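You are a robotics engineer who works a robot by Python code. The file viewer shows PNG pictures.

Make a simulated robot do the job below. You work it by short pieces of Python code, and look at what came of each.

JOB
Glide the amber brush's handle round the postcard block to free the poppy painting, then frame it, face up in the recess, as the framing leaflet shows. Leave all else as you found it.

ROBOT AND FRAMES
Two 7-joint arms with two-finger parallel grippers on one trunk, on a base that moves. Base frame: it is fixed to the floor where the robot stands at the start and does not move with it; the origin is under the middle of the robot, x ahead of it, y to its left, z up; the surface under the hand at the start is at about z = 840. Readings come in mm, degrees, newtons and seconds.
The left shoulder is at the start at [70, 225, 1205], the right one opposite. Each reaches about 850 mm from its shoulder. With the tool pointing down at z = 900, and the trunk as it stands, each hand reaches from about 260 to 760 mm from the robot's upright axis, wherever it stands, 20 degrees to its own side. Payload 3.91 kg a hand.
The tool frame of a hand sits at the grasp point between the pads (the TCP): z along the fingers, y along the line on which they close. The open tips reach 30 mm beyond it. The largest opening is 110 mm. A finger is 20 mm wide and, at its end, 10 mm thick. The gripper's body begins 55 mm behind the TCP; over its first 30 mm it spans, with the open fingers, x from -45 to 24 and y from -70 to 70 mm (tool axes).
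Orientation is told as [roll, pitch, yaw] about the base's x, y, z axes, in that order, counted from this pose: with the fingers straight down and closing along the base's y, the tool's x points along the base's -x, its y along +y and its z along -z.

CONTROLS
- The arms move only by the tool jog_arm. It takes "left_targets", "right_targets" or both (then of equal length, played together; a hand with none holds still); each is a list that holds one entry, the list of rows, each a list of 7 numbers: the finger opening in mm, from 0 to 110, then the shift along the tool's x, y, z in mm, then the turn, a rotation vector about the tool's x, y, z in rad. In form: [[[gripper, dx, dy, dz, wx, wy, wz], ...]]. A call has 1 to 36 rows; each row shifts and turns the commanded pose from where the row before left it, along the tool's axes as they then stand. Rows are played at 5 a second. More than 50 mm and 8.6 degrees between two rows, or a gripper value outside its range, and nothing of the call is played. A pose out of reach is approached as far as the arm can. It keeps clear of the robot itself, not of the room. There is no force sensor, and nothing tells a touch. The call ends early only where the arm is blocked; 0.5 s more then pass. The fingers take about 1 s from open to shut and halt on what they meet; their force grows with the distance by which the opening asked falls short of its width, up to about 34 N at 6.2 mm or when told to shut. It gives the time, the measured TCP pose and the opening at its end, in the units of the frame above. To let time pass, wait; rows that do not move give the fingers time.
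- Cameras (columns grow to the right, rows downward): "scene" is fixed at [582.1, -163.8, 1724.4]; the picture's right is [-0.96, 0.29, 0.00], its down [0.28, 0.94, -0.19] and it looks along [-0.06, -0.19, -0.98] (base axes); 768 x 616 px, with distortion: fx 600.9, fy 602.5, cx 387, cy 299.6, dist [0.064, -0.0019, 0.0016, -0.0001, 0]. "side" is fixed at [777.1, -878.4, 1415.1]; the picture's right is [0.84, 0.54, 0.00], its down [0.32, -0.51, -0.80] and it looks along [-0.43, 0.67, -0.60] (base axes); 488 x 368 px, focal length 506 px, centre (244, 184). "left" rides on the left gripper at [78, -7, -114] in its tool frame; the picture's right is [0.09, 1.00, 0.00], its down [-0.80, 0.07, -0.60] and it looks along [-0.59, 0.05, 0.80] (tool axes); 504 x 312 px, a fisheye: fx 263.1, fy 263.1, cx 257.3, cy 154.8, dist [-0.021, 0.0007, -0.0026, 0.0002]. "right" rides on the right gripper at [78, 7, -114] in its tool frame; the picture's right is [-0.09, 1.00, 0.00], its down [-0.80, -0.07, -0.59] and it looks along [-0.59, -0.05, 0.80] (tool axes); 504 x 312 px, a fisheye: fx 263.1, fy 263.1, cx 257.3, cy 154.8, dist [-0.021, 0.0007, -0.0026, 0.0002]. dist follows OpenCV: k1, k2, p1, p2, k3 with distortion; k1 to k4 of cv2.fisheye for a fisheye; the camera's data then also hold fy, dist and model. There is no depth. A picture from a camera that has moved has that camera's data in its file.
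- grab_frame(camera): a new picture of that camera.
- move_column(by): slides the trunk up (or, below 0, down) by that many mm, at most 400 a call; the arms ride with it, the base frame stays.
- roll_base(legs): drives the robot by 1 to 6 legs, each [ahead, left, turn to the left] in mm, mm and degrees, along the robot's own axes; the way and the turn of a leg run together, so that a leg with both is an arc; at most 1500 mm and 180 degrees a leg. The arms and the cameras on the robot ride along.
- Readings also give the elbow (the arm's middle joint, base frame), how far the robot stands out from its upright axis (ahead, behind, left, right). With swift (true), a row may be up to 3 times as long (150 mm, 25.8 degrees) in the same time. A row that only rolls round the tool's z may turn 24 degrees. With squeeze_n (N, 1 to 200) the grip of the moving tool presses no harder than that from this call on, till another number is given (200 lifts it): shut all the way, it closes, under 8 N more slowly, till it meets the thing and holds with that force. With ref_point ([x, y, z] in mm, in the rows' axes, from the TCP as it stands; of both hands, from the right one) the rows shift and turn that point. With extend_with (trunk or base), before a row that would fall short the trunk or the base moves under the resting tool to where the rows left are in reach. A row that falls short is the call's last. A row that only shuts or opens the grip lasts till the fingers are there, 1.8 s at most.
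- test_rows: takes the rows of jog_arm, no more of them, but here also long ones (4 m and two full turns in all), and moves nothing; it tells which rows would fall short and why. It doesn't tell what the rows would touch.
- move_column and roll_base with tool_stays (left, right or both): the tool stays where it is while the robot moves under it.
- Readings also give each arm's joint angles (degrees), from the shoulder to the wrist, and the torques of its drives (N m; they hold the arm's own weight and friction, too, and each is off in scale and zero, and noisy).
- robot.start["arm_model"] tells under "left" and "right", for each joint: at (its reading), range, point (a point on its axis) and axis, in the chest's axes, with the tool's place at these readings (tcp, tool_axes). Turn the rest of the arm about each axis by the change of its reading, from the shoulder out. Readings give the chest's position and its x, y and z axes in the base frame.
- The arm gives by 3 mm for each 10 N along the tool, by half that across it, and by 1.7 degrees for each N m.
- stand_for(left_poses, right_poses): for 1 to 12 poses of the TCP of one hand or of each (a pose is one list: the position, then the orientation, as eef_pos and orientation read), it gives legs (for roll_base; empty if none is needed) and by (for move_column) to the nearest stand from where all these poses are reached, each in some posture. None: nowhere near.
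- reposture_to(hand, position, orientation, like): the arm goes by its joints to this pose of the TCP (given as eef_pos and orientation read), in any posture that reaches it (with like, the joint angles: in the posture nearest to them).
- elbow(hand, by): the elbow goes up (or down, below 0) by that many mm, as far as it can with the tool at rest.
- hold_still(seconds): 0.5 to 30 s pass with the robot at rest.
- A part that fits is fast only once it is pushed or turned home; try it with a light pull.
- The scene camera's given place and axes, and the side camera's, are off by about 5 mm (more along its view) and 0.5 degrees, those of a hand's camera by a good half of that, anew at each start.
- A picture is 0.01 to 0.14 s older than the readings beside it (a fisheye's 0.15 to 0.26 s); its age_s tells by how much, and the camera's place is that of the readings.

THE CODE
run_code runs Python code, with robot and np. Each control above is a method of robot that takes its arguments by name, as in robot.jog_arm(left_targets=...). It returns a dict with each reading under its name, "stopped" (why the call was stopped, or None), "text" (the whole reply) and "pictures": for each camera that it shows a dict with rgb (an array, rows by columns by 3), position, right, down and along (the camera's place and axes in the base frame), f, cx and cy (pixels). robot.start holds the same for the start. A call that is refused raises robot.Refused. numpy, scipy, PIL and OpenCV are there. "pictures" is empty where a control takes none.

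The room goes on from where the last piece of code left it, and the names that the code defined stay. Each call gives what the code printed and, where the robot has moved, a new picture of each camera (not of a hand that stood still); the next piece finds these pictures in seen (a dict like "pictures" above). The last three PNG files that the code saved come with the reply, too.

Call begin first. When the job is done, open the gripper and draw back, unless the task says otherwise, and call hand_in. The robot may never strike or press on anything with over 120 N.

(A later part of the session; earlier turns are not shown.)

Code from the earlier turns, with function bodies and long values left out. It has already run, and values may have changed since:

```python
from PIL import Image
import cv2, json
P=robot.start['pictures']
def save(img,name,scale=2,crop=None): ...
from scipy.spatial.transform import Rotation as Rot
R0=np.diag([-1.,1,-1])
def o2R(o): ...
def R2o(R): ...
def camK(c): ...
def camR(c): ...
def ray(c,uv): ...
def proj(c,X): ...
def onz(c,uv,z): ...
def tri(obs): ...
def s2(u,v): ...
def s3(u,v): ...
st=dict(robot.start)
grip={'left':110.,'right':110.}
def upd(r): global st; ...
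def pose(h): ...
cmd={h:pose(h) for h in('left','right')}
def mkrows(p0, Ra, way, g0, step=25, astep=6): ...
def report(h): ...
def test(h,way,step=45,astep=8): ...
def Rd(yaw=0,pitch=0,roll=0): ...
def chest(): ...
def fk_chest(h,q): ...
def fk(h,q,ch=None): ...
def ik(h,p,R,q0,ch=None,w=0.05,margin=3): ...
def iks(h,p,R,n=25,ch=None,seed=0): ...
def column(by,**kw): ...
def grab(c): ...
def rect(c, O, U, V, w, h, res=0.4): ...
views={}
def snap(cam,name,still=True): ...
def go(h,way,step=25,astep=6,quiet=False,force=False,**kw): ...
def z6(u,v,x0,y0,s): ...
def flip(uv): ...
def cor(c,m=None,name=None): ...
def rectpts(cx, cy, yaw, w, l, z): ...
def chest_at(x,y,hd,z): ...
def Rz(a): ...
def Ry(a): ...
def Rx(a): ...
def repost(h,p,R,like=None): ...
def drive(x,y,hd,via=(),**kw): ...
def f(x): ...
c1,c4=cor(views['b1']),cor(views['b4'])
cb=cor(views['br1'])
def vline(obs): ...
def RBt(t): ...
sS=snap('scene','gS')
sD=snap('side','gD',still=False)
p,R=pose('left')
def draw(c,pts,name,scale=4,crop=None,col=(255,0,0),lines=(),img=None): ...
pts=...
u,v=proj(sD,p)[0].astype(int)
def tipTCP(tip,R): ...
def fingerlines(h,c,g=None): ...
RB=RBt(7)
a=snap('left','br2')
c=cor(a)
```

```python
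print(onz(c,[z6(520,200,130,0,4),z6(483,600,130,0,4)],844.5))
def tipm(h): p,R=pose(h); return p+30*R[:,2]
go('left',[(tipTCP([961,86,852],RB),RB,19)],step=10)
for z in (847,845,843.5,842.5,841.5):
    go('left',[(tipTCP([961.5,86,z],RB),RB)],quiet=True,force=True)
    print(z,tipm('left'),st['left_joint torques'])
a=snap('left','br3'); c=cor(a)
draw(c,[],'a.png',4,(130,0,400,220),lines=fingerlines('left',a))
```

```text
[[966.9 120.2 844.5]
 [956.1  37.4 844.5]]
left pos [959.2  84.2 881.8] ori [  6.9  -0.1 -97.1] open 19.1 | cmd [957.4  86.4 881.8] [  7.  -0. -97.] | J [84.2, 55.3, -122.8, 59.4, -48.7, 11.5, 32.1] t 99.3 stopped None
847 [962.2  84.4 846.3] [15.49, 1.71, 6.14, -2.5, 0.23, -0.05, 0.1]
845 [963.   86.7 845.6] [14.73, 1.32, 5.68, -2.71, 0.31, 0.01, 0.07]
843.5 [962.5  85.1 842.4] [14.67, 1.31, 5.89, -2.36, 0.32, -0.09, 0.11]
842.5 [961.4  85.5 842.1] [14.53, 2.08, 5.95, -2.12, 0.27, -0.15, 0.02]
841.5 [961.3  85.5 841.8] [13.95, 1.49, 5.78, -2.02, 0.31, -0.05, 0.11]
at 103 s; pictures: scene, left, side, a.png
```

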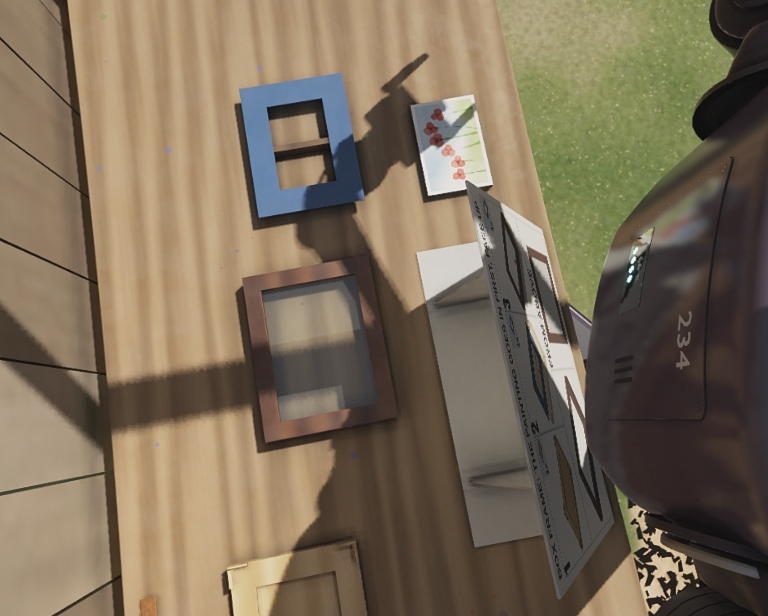

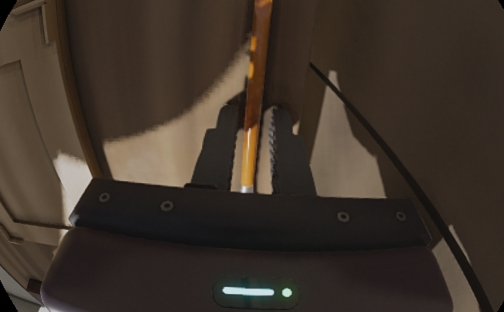

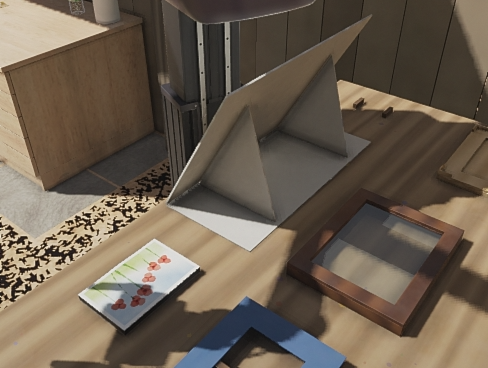

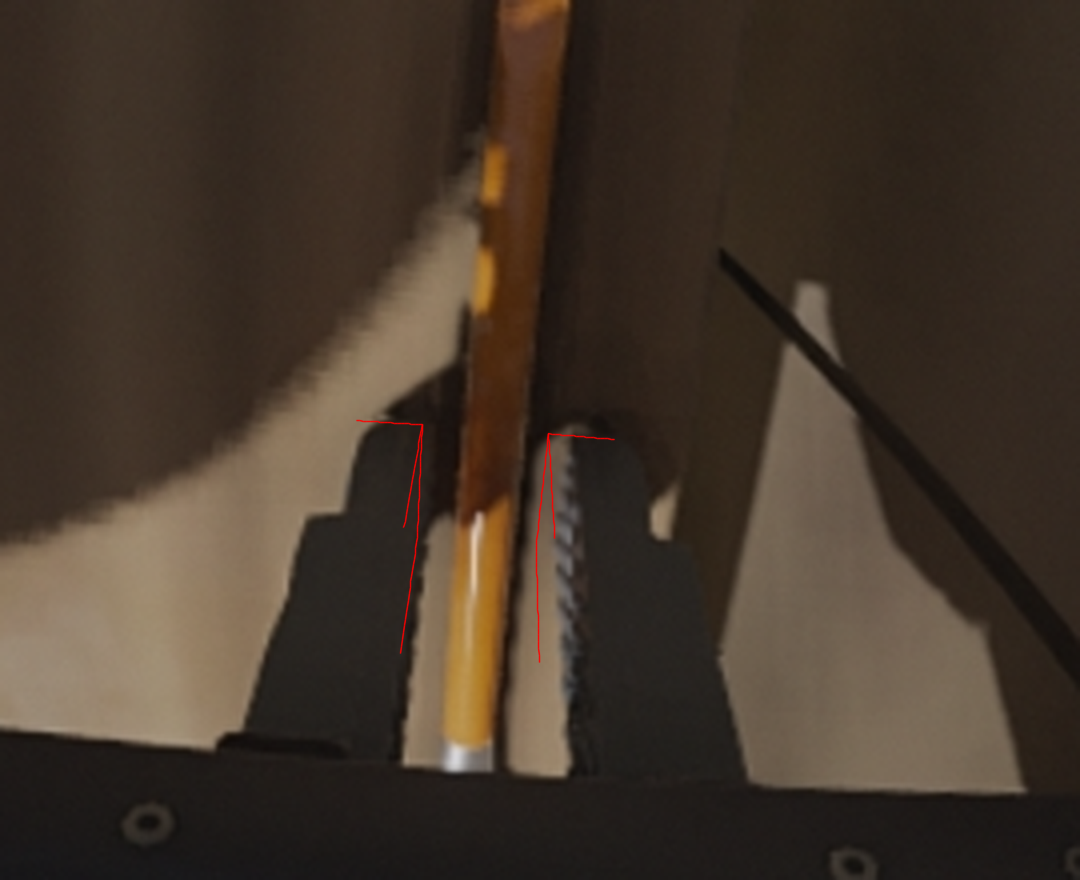

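```python
def snap(cam,name,still=True):
    if still: upd(robot.hold_still(seconds=0.5))
    r=robot.grab_frame(camera=cam); c=dict(r['pictures'][cam])
    if cam in('left','right'):
        if cam+'_eef_pos' in r: upd(r)
        c['tcp']=pose(cam); c['hand']=cam
    else: c['name']=cam
    views[name]=c; return c
def gripto(h,g,n=1,**kw):
    r=upd(robot.jog_arm(**{h+'_targets':[[[float(g),0,0,0,0,0,0]]*n]},**kw)); grip[h]=float(g); print(h,'opening',st[h+'_opening']); return r
print(robot.grab_frame(camera='left').keys())
gripto('left',0,2)
go('left',[(cmd['left'][0]+[-3,0,12],None)],step=4)
go('left',[(cmd['left'][0]+[-25,0,35],None)],step=10)
a=snap('left','br4'); c=cor(a)
draw(c,[],'a.png',4,(130,0,400,220),lines=fingerlines('left',a))
for k,v in views.items():
    if 'tcp' in v: print(k,v['tcp'][1].T@(v['position']-v['tcp'][0]))
```

```text
dict_keys(['stopped', 'text', 'taken', 'pictures'])
left opening 7.5
left pos [955.6  85.7 884.3] ori [  7.   -0.1 -97.1] open 7.5 | cmd [954.9  86.4 883.3] [  7.   0. -97.] | J [84.7, 56.4, -122.3, 61.1, -49.3, 10.5, 32.0] t 104.6 stopped None
left pos [930.6  87.4 917.6] ori [  7.   -0.1 -97.1] open 7.5 | cmd [929.9  86.4 918.3] [  7.   0. -97.] | J [90.7, 64.2, -121.0, 73.3, -54.7, 4.9, 32.8] t 106.0 stopped None
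blk1 [  77.7    6.4 -114.3]
blk2 [  77.6    6.3 -111.9]
blk3 [  76.1    6.4 -114.2]
blk4 [  76.8    6.6 -113.2]
c1 [  77.3    6.9 -114.2]
c2 [  79.2    7.1 -115.2]
c3 [  77.1    6.5 -114.8]
m1 [  78.1    7.5 -114. ]
L1 [  76.2   -7.1 -113. ]
u1 [  79.5    6.1 -115.1]
b1 [  78.3   -5.3 -112.4]
b2 [  76.7   -6.6 -115.1]
b3 [  79.7   -5.9 -114.7]
b4 [  77.9   -5.3 -113.5]
br1 [  76.5   -3.8 -113.4]
br2 [  77.3   -6.1 -114.2]
br3 [  79.3   -5.4 -114.8]
br4 [  78.4   -6.6 -115. ]
at 107 s; pictures: scene, left, side, a.png
```

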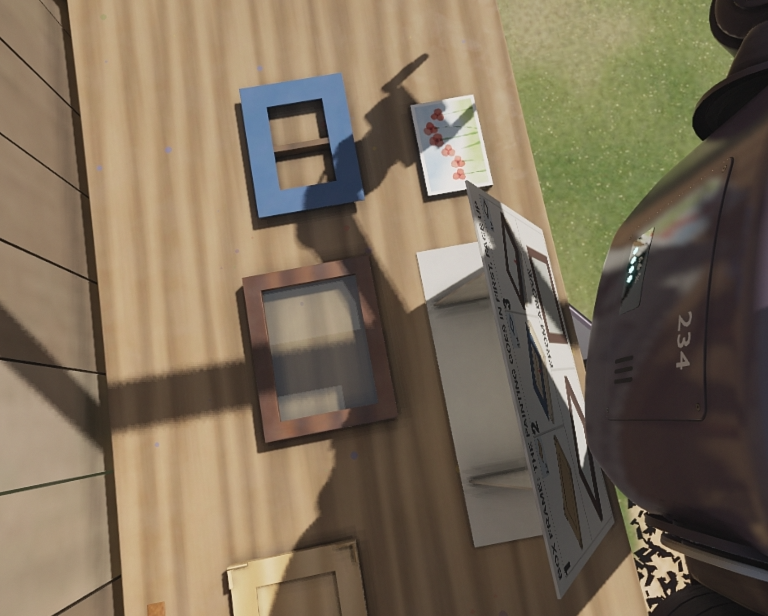

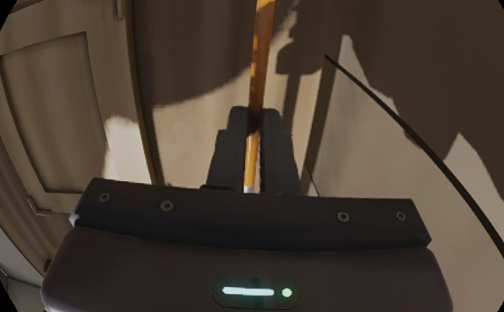

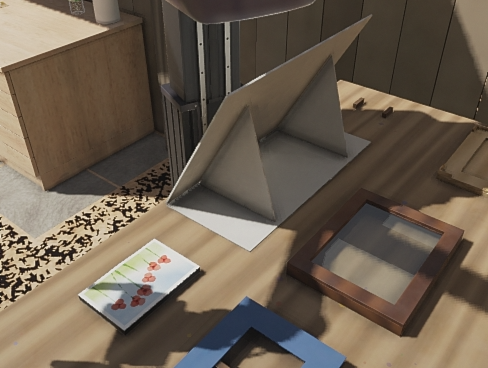

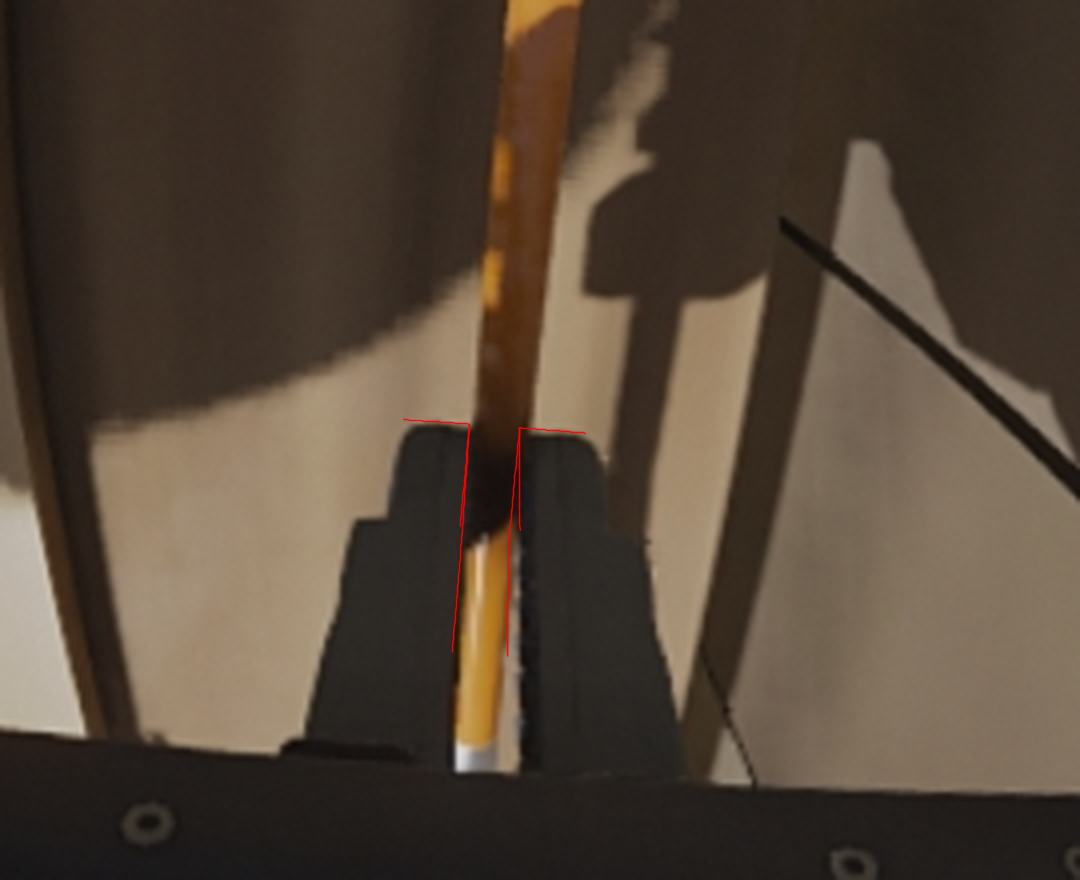

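```python
BRUSH_HOME=dict(tip=tipTCP([961.5,86,841.5],RB),R=RB.copy(),base=(252,-118,-27.6),chest=1324)
go('left',[([850,60,1050],RBt(10)),([800,0,1210],RBt(25))],step=25)
print('cabinet',onz(P['side'],[(45,190),(150,128),(0,143)],0))
c=cor(views['m1']); print(onz(c,[s3(1285,640),s3(1355,870)],0))
print(st['left_elbow'],st['right_elbow'],st['chest position'])
```

```text
Traceback (most recent call last):
  File "code36", line 3, in <module>
    go('left',[([850,60,1050],RBt(10)),([800,0,1210],RBt(25))],step=25)
    ~~^^^^^^^^^^^^^^^^^^^^^^^^^^^^^^^^^^^^^^^^^^^^^^^^^^^^^^^^^^^^^^^^^
  File "code16", line 10, in go
    if 'every row is in reach' not in t: raise RuntimeError('NOT MOVED: '+t)
                                         ^^^^^^^^^^^^^^^^^^^^^^^^^^^^^^^^^^^
RuntimeError: NOT MOVED: left hand would fall short: row 8 (row 8: joint 3, 5 at its end (1 is at the shoulder); short by 22.0 mm and 2.0 degrees; another posture of the arm reaches the last pose; with extend_with the robot looks for a place from which the rows are in reach)
at 107 s; pictures: scene, side
```

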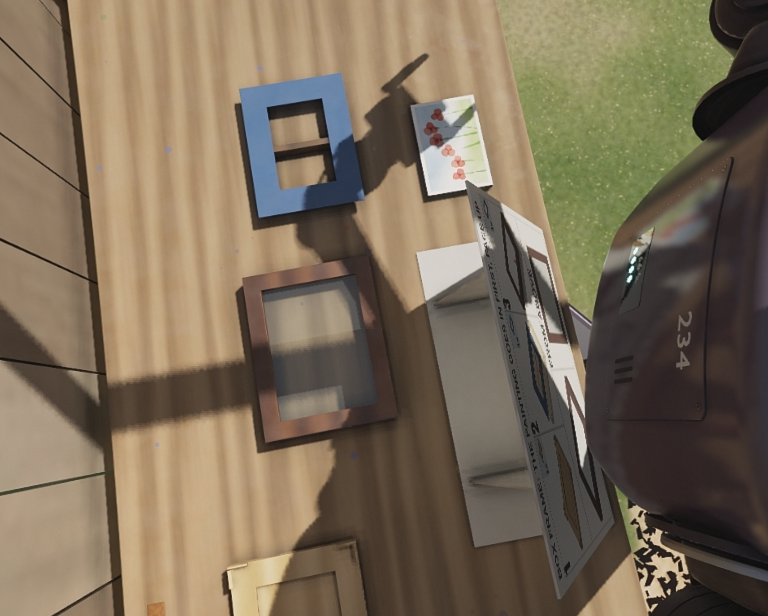

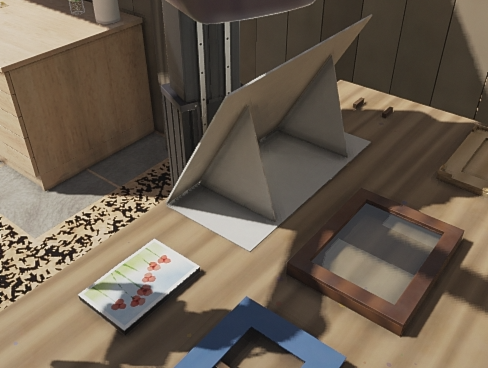

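```python
go('left',[([850,60,1020],RBt(10)),([780,0,1100],RBt(15))],step=25)
column(95)
print('cabinet',onz(P['side'],[(45,190),(150,128),(0,143)],0))
c=cor(views['m1']); print(onz(c,[s3(1285,640),s3(1355,870)],0))
print(st['left_elbow'],st['right_elbow'],st['chest position'])
```

```text
left pos [ 778.8    1.8 1099.3] ori [ 14.9  -0.2 -97.2] open 7.5 | cmd [ 780.   -0. 1100.] [ 15.   0. -97.] | J [124.2, 80.6, -119.2, 126.3, -84.0, -6.7, 65.0] t 109.3 stopped None
col [255.0, -118.0, 1418.3] None [-914.0, 26.0]
cabinet [[ -981.9   182.9     0. ]
 [ -943.9   866.7     0. ]
 [-1503.9   328.3     0. ]]
[[ -942.8   469.9     0. ]
 [-3069.5  2329.8     0. ]]
[604.7, 284.3, 1446.9] [9.5, -498.1, 1584.9] [255.0, -118.0, 1418.3]
at 111 s; pictures: scene, right, left, side
```

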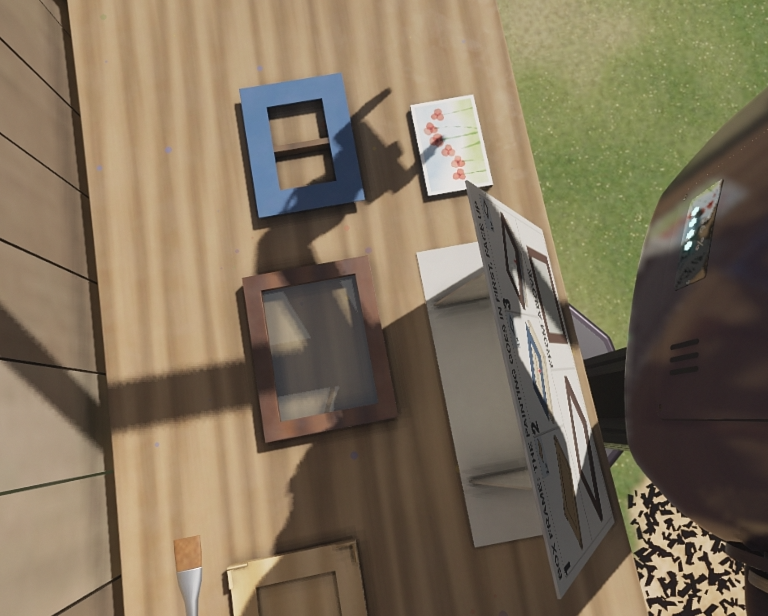

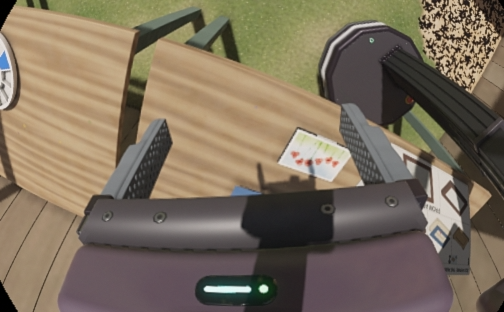

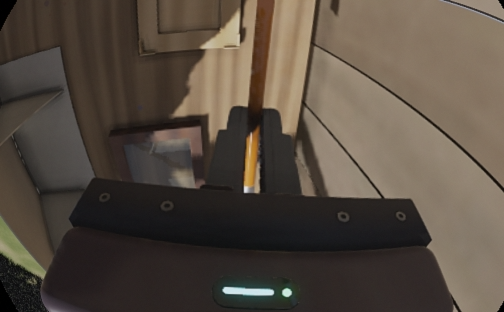

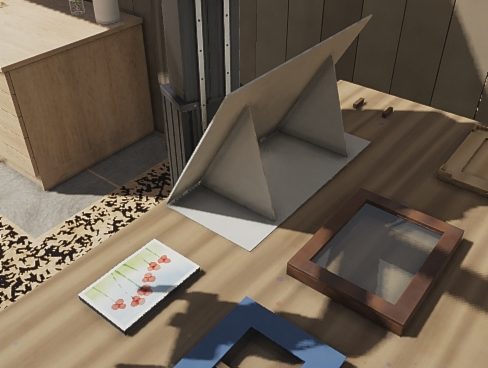

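```python
drive(-70,-690,-6,via=[(-20,-140)])
report('left');report('right');print(st['left_elbow'],st['right_elbow'])
```

```text
base [-72.3, -691.3, -6.5] stopped None chest [-67.7, -688.9, 1417.7]
left pos [ 376.  -387.  1195.1] ori [ 15.   -0.1 -75.9] open 7.5 | cmd [ 376.  -387.  1195.1] [ 15.   -0.1 -75.9] | J [126.4, 80.5, -121.6, 126.5, -83.6, -6.5, 65.0] t 117.2 stopped None
right pos [   58.1 -1305.1  1213.3] ori [-0.1  0.2 43.4] open 109.9 | cmd [   58.1 -1305.1  1213.3] [-0.1  0.2 43.4] | J [35.3, 134.8, -62.2, 110.6, -61.1, 26.6, 32.3] t 117.2 stopped None
[116.2, -187.3, 1449.5] [-158.8, -1128.7, 1584.9]
at 117 s; pictures: scene, right, left, side
```

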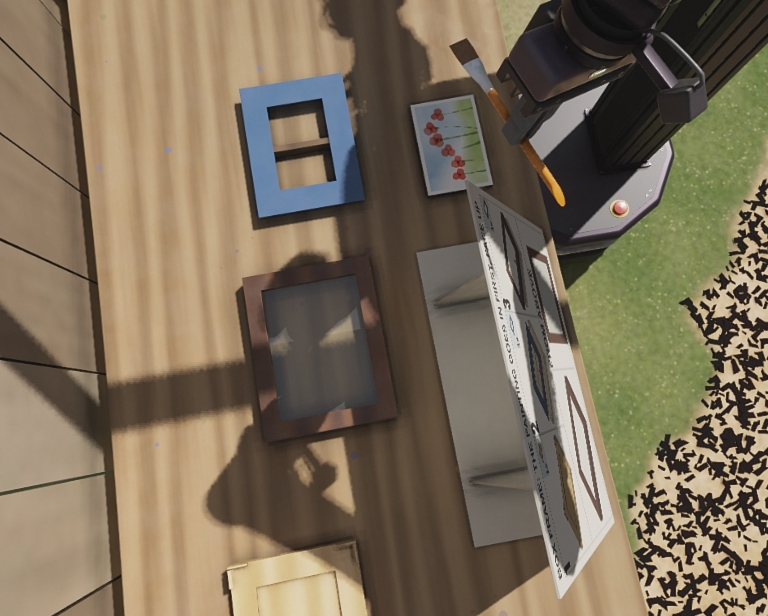

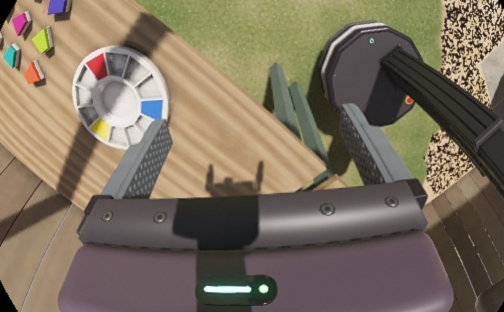

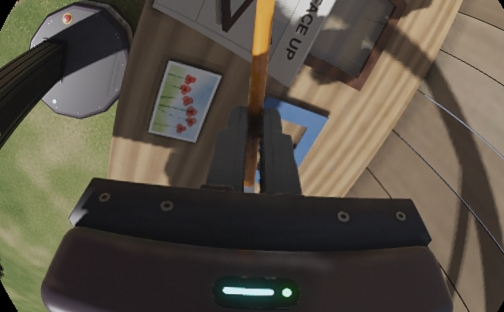

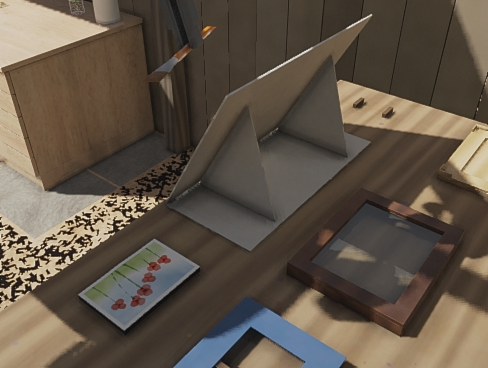

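```python
go('left',[([380,-640,1150],RBt(10))])
column(-120)
print(st['left_elbow'])
go('left',[(tipTCP([380,-760,880],RB),RB)])
go('left',[(tipTCP([380,-760,848],RB),RB)],step=10)
print(tipm('left'))
for z in (845,843.5,842.5):
    go('left',[(tipTCP([380,-760,z],RB),RB)],quiet=True,force=True)
    c=grab('left'); print(z,tipm('left'),c['position']-(cmd['left'][0]+RB@np.array([78,-7,-114])),st['left_joint torques'])
```

```text
left pos [ 376.  -638.8 1149.5] ori [  9.9   0.  -97.1] open 7.5 | cmd [ 380. -640. 1150.] [ 10.   0. -97.] | J [110.7, 30.8, -114.6, 116.1, -68.6, 0.0, 82.8] t 120.5 stopped None
col [-69.1, -688.8, 1299.9] None [-793.0, 147.0]
[292.3, -363.7, 1385.2]
left pos [ 375.4 -759.7  909. ] ori [  7.2  -0.2 -97. ] open 7.5 | cmd [ 376.4 -759.6  909.8] [  7.  -0. -97.] | J [92.7, 4.9, -117.3, 89.3, -61.9, -4.3, 84.1] t 124.7 stopped None
left pos [ 376.5 -761.   876.3] ori [  7.2  -0.1 -97. ] open 7.5 | cmd [ 376.4 -759.6  877.8] [  7.  -0. -97.] | J [88.7, 3.0, -120.3, 85.1, -58.4, -6.1, 82.3] t 125.9 stopped None
[ 380.2 -761.5  846.5]
845 [ 379.9 -761.5  845.2] [ 0.5 -1.8 -0.8] [15.85, -0.38, 7.37, -0.61, 0.17, -0.19, 0.07]
843.5 [ 379.3 -762.1  844.2] [ 1.  -1.5 -0.6] [15.77, -0.11, 7.25, -0.66, 0.09, -0.14, -0.06]
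842.5 [ 380.9 -760.9  843. ] [ 1.  -1.7 -1.1] [15.14, -0.4, 6.77, -0.79, 0.05, -0.12, 0.05]
at 127 s; pictures: scene, right, left, side
```

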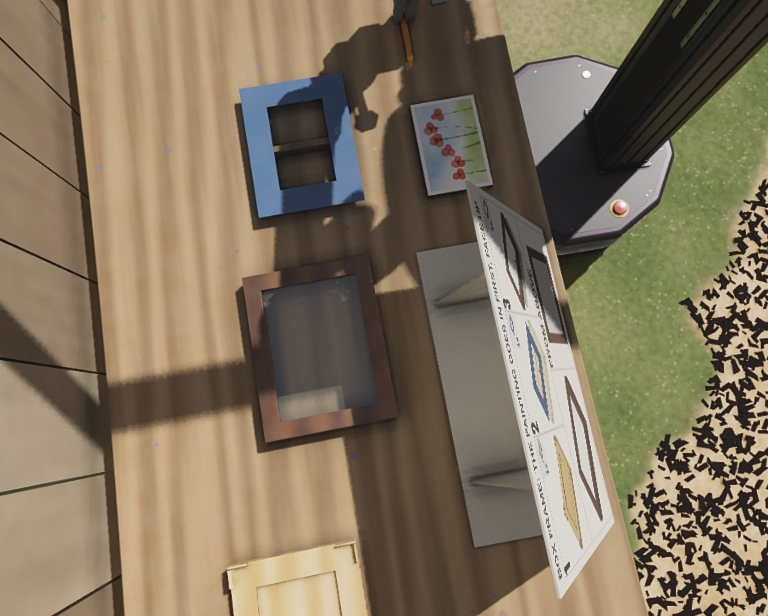

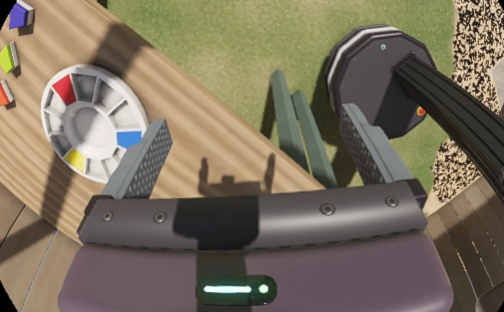

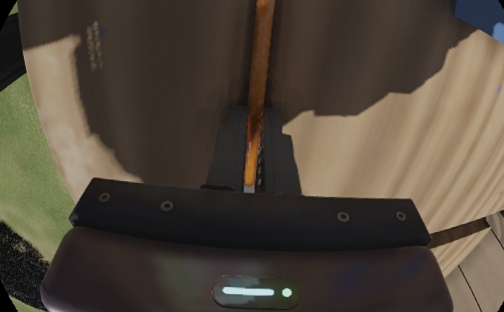

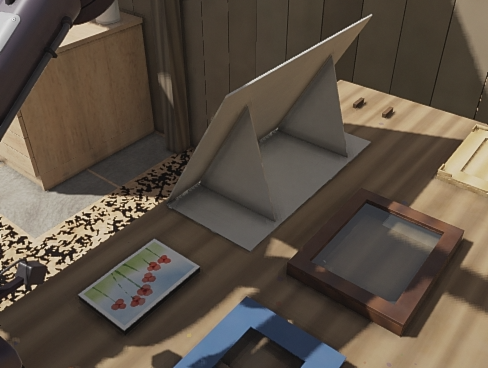

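```python
CT={}
for h,off in(('right',[78,7,-114]),('left',[78,-7,-114])):
    Ms=[camR(v)@v['tcp'][1] for v in views.values() if v.get('hand')==h]
    CT[h]=(np.array(off,float),Rot.from_matrix(np.array(Ms)).mean().as_matrix())
    print(h,np.round(CT[h][1],3).tolist())
def tcpc(c,h=None):
    h=h or c['hand']; R=camR(c).T@CT[h][1]; return np.array(c['position'])-R@CT[h][0],R
for v in views.values():
    if 'hand' in v: v['tcp']=tcpc(v)
def snap(cam,name,still=True):
    if still: upd(robot.hold_still(seconds=0.5))
    c=dict(robot.grab_frame(camera=cam)['pictures'][cam])
    if cam in('left','right'): c['hand']=cam; c['tcp']=tcpc(c)
    else: c['name']=cam
    views[name]=c; return c
def truepose(h): return tcpc(robot.grab_frame(camera=h)['pictures'][h],h)
gripto('left',20,2)
go('left',[(cmd['left'][0]+[-2,0,40],None)],step=10)
go('left',[([360,-530,1000],Rd(-96,0),110)])
print(st['left_elbow'])
go('right',[([200,-1000,1080],Rd(60,0)),([378,-745,960],Rd(83,0),30)],step=35)
a=snap('right','br5'); save(a['rgb'],'a.png',3)
print(a['tcp'][0],R2o(a['tcp'][1]))
```

```text
right [[-0.088, 0.996, 0.0], [-0.801, -0.071, -0.594], [-0.592, -0.053, 0.804]]
left [[0.088, 0.996, -0.001], [-0.801, 0.07, -0.595], [-0.593, 0.053, 0.804]]
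left opening 20.1
left pos [ 374.6 -757.4  912.6] ori [  7.2  -0.1 -97. ] open 20.1 | cmd [ 374.4 -759.6  912.3] [  7.  -0. -97.] | J [92.2, 5.1, -117.1, 89.6, -62.2, -4.8, 84.0] t 129.7 stopped None
left pos [ 360.2 -531.9 1001.2] ori [  0.3   0.2 -96.3] open 110.1 | cmd [ 360. -530. 1000.] [  0.   0. -96.] | J [111.0, 48.2, -122.3, 118.8, -69.1, 4.1, 67.7] t 132.2 stopped None
[249.5, -282.0, 1366.2]
Traceback (most recent call last):
  File "code40", line 22, in <module>
    go('right',[([200,-1000,1080],Rd(60,0)),([378,-745,960],Rd(83,0),30)],step=35)
    ~~^^^^^^^^^^^^^^^^^^^^^^^^^^^^^^^^^^^^^^^^^^^^^^^^^^^^^^^^^^^^^^^^^^^^^^^^^^^^
  File "code16", line 10, in go
    if 'every row is in reach' not in t: raise RuntimeError('NOT MOVED: '+t)
                                         ^^^^^^^^^^^^^^^^^^^^^^^^^^^^^^^^^^^
RuntimeError: NOT MOVED: right hand would fall short: row 13, 14, 15, 16 (row 13: joint 1, 2 at its end (1 is at the shoulder); short by 19.0 mm and 1.0 degrees; another posture of the arm reaches the last pose; with extend_with the robot looks for a place from which the rows are in reach)
at 132 s; pictures: scene, left, side
```

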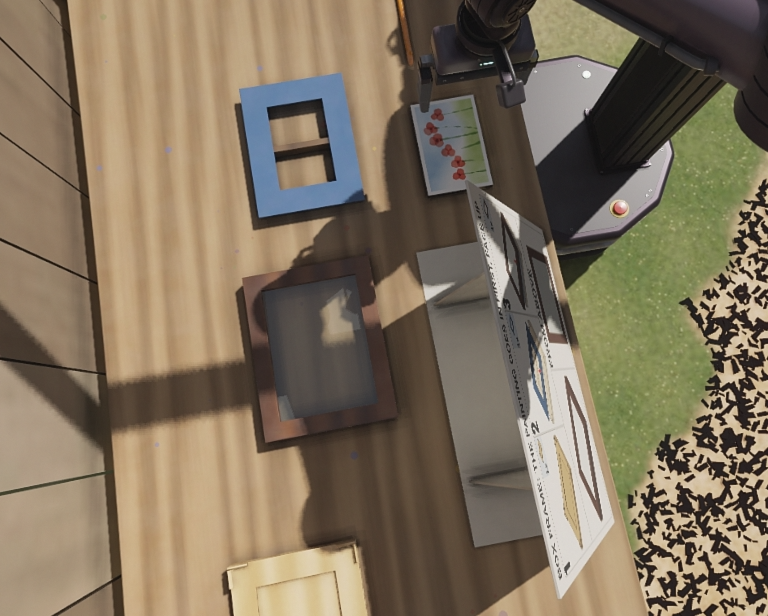

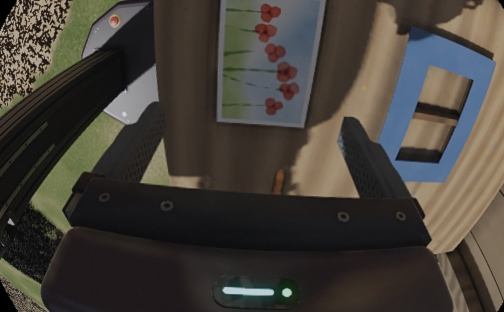

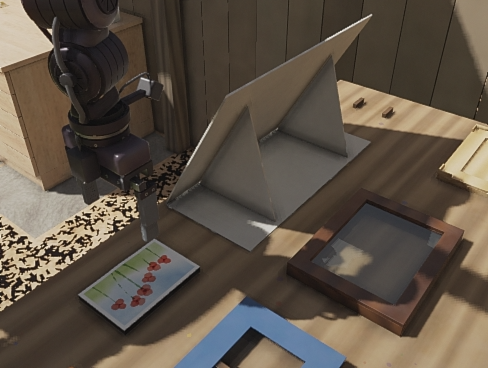

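```python
tp=np.array([340,-880,1030.]); tR=Rd(83,0)
q,e=ik('right',tp,tR,[105,45,-120,110,-68,0,0]); print(q,e)
q0=np.array(st['right_joint angles']); zs=[]
for t in np.linspace(0,1,9):
    p,R,pts=fk('right',q0+(q-q0)*t); print(p,R[:,2].round(2).tolist(),pts[3]); zs.append(p[2])
assert min(zs)>960
repost('right',tp,tR,q)
go('right',[([378,-755,950],Rd(83,0),30)],step=30)
a=snap('right','br5'); save(a['rgb'],'a.png',3)
print(a['tcp'][0],R2o(a['tcp'][1]))
```

```text
[ 104.3   38.8 -108.5  111.6  -77.1    7.    72.2] 0.05671956882743139
[   53.7 -1301.9  1095.4] [0.0, -0.01, -1.0] [ -160.2 -1129.4  1467.5]
[   96.3 -1253.3  1034.9] [0.05, 0.15, -0.99] [ -153.7 -1167.2  1410.8]
[  147.9 -1193.2   994.1] [0.06, 0.29, -0.96] [ -127.1 -1195.4  1358.2]
[  199.7 -1126.8   973.4] [0.04, 0.37, -0.93] [  -83.4 -1212.7  1315.9]
[  245.1 -1059.9   969.5] [-0.01, 0.41, -0.91] [  -27.2 -1218.   1288.9]
[ 280.5 -997.9  977.5] [-0.05, 0.39, -0.92] [   34.9 -1210.9  1280.1]
[ 306.  -945.5  992.1] [-0.08, 0.31, -0.95] [   96.  -1191.2  1289.8]
[ 324.5 -905.7 1009.9] [-0.07, 0.17, -0.98] [  149.6 -1159.5  1316.2]
[ 340. -880. 1030.] [-0.0, 0.0, -1.0] [  190.1 -1116.9  1354.9]
right pos [ 339.5 -879.7 1030.7] ori [ 0.2 -0.3 82.9] open 109.9 | cmd [ 340. -880. 1030.] [ 0.  0. 83.] | J [107.0, 38.5, -112.4, 113.2, -73.8, 7.7, 73.7] t 136.6 stopped None
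elbow [189.1, -1116.8, 1371.1]
right pos [ 378.6 -754.8  949.7] ori [ 0.1  0.3 82.9] open 30.0 | cmd [ 378. -755.  950.] [ 0.  0. 83.] | J [97.5, 11.6, -115.0, 92.4, -66.4, 6.4, 81.1] t 138.9 stopped None
[ 378.  -756.9  948.6] [ 0.3  0.2 82.8]
at 139 s; pictures: scene, right, side, a.png
```

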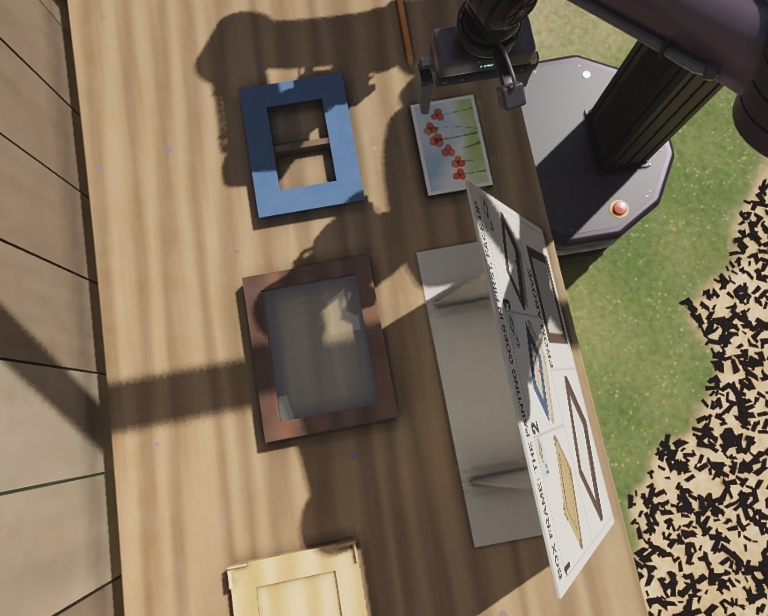

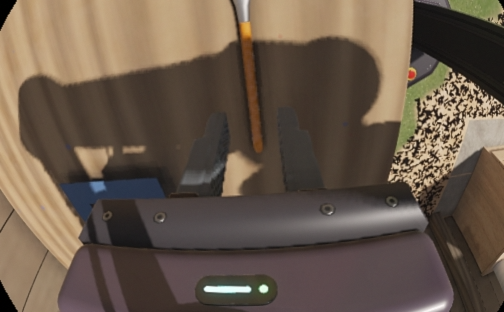

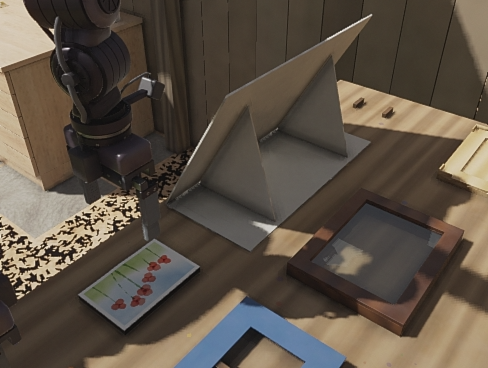

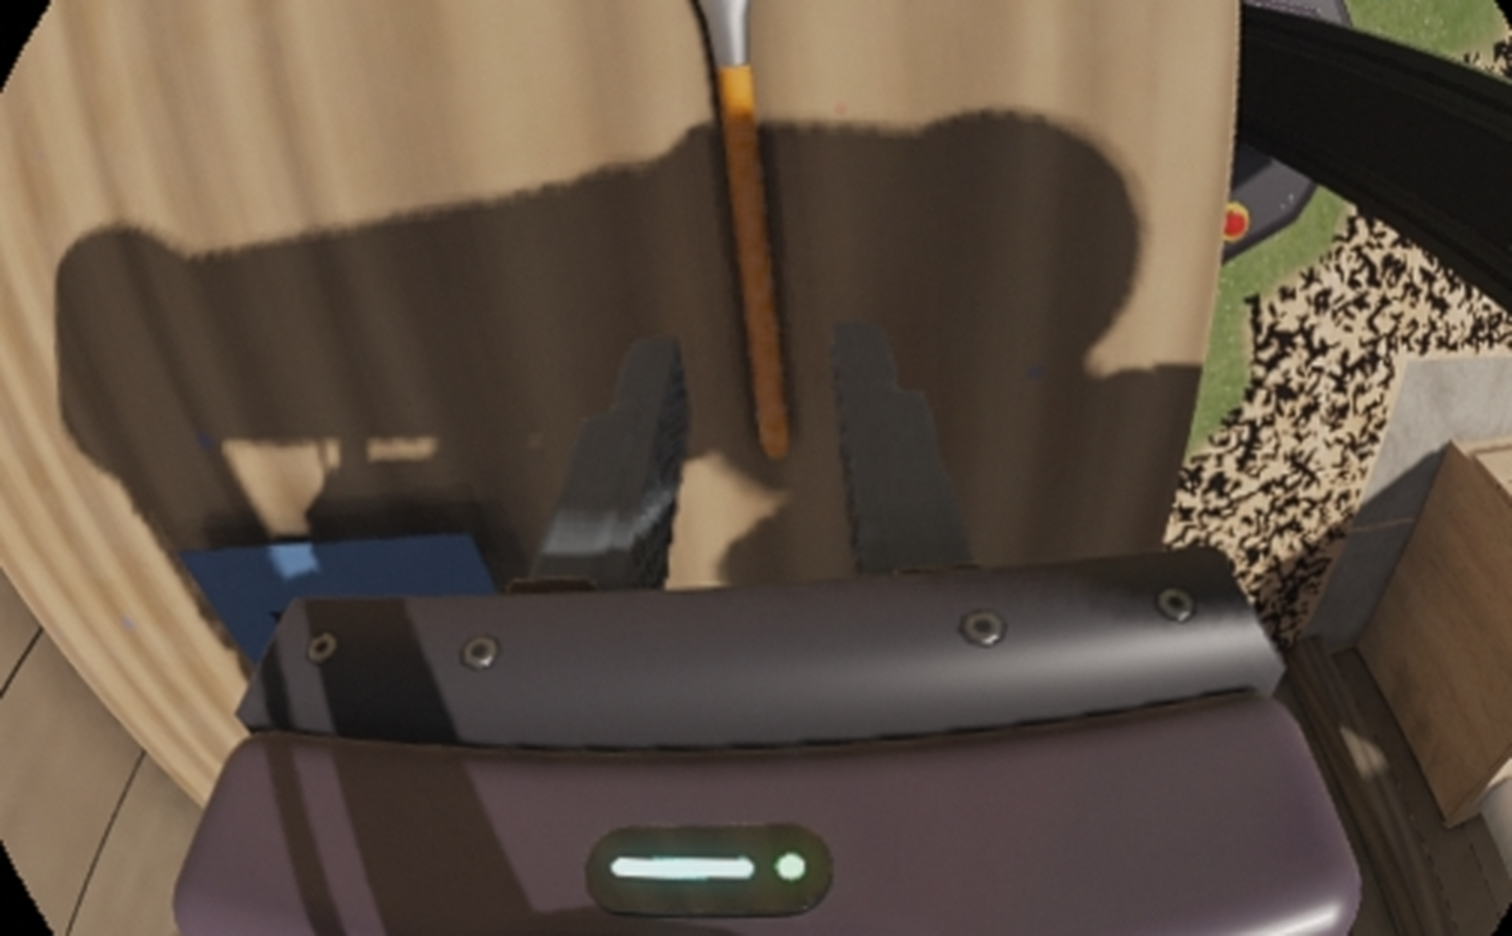

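```python
c=cor(views['br5'])
tip=onz(c,s3(777,458),840.3)[0]; fer=onz(c,s3(735,67),844.3)[0]; mid=onz(c,s3(760,280),844.5)[0]
print(tip,fer,mid,np.linalg.norm(tip-fer))
u=(tip-fer); u[2]=0; u/=np.linalg.norm(u); hd=np.degrees(np.arctan2(u[1],u[0])); print(hd)
G=tip-48*u; RG=Rd(hd,0)
def moveto(h,p,R,tol=0.35,n=2,**kw):
    # go, then trim with the camera's pose
    go(h,[(p,R)],quiet=True,**kw)
    for i in range(n):
        pt,Rt=truepose(h); e=np.array(p)-pt; rv=Rot.from_matrix(R@Rt.T).as_rotvec()
        if np.linalg.norm(e)<tol and np.degrees(np.linalg.norm(rv))<0.2: break
        if np.linalg.norm(e)>6: print('large error',e); break
        cmd[h]=(pt,Rt); go(h,[(p,R)],quiet=True,force=True)
    pt,Rt=truepose(h); print(h,'true',pt,R2o(Rt),'err',np.round(pt-p,2).tolist(),'J',st[h+'_joint angles'])
moveto('right',tipTCP([G[0],G[1],853],RG),RG,step=15)
gripto('right',22)
for z in (846,843,841.5,840.5,839.5):
    go('right',[(tipTCP([G[0],G[1],z],RG),RG)],quiet=True,force=True)
    pt,Rt=truepose('right'); print(z,np.round(pt+30*Rt[:,2],2).tolist(),st['right_joint torques'])
a=snap('right','br6'); draw(cor(a),[],'a.png',4,(130,0,400,220),lines=fingerlines('right',a))
```

```text
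[ 390.4 -678.7  840.3] [ 373.1 -811.3  844.3] [ 380.8 -746.7  844.5] 133.7455261997589
82.55922959683416
right true [ 384.5 -726.5  882.8] [ 0.1  0.2 82.4] err [0.29, -0.16, -0.19] J [89.7, 2.9, -119.9, 81.0, -60.4, 4.0, 80.3]
right opening 21.7
846 [385.56, -726.5, 846.05] [17.41, -0.02, 7.57, -2.93, 0.23, 0.03, -0.06]
843 [384.02, -726.39, 841.46] [16.56, 0.38, 7.54, -3.08, 0.21, -0.05, -0.01]
841.5 [385.36, -727.15, 840.2] [16.87, -0.28, 7.56, -3.08, 0.22, -0.06, -0.05]
840.5 [385.33, -727.08, 840.1] [15.93, -0.49, 7.19, -3.08, 0.36, -0.1, -0.04]
839.5 [385.28, -727.04, 840.12] [14.85, -0.41, 6.67, -3.3, 0.43, 0.0, -0.06]
at 147 s; pictures: scene, right, side, a.png
```

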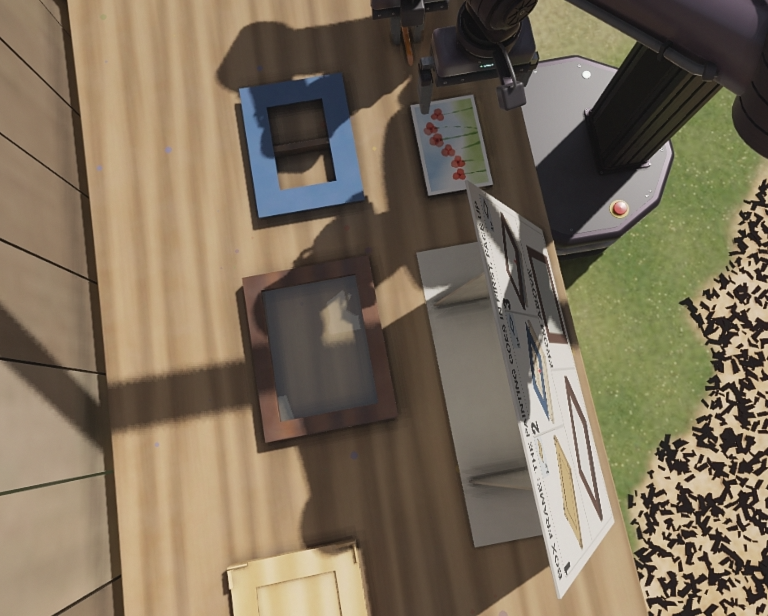

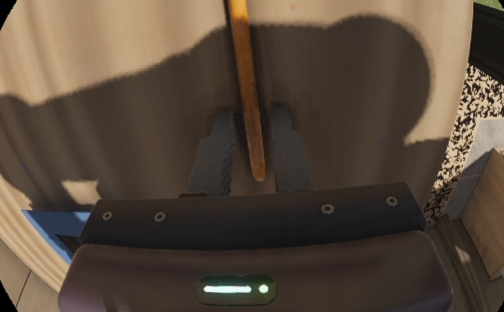

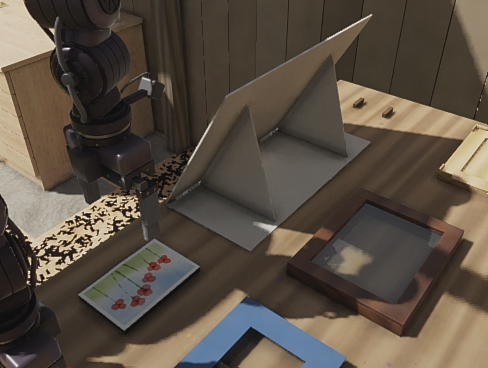

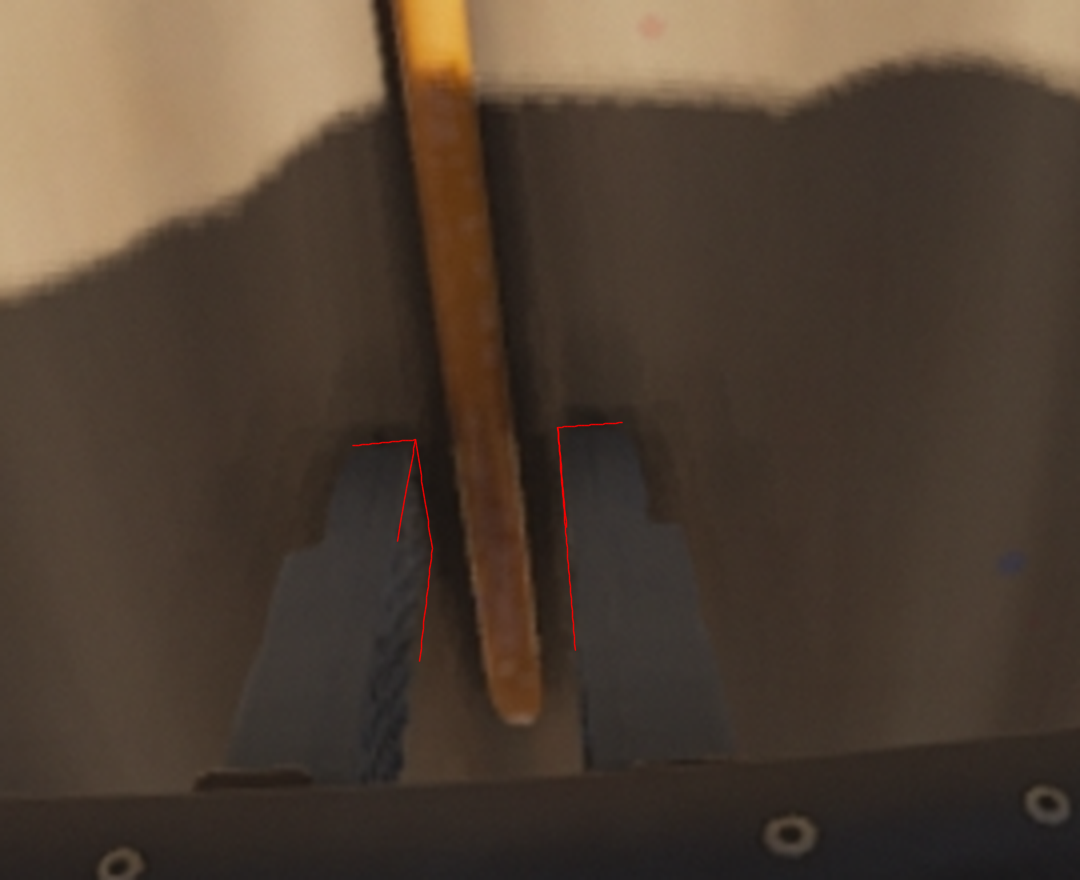

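```python
go('right',[(tipTCP([G[0],G[1],841.6],RG),RG)],quiet=True,force=True)
gripto('right',0,2)
a=snap('right','br7'); pt,Rt=a['tcp']; print(pt+30*Rt[:,2],R2o(Rt))
draw(cor(a),[],'a.png',8,(210,90,300,200),lines=fingerlines('right',a))
go('right',[(cmd['right'][0]+[0,0,10],None)],step=5,quiet=True)
go('right',[([380,-730,925],None)],step=15)
a=snap('right','br8'); 
draw(cor(a),[],'b.png',8,(210,90,300,200),lines=fingerlines('right',a))
```

```text
right opening 7.2
[ 384.7 -725.7  841.1] [ 0.1 -0.1 82.4]
right pos [ 380.8 -727.7  924.4] ori [ 0.1  0.1 82.4] open 7.2 | cmd [ 380. -730.  925.] [ 0.   0.  82.6] | J [93.8, 6.3, -116.0, 86.8, -64.5, 5.0, 81.9] t 150.9 stopped None
at 151 s; pictures: scene, right, side, a.png, b.png
```

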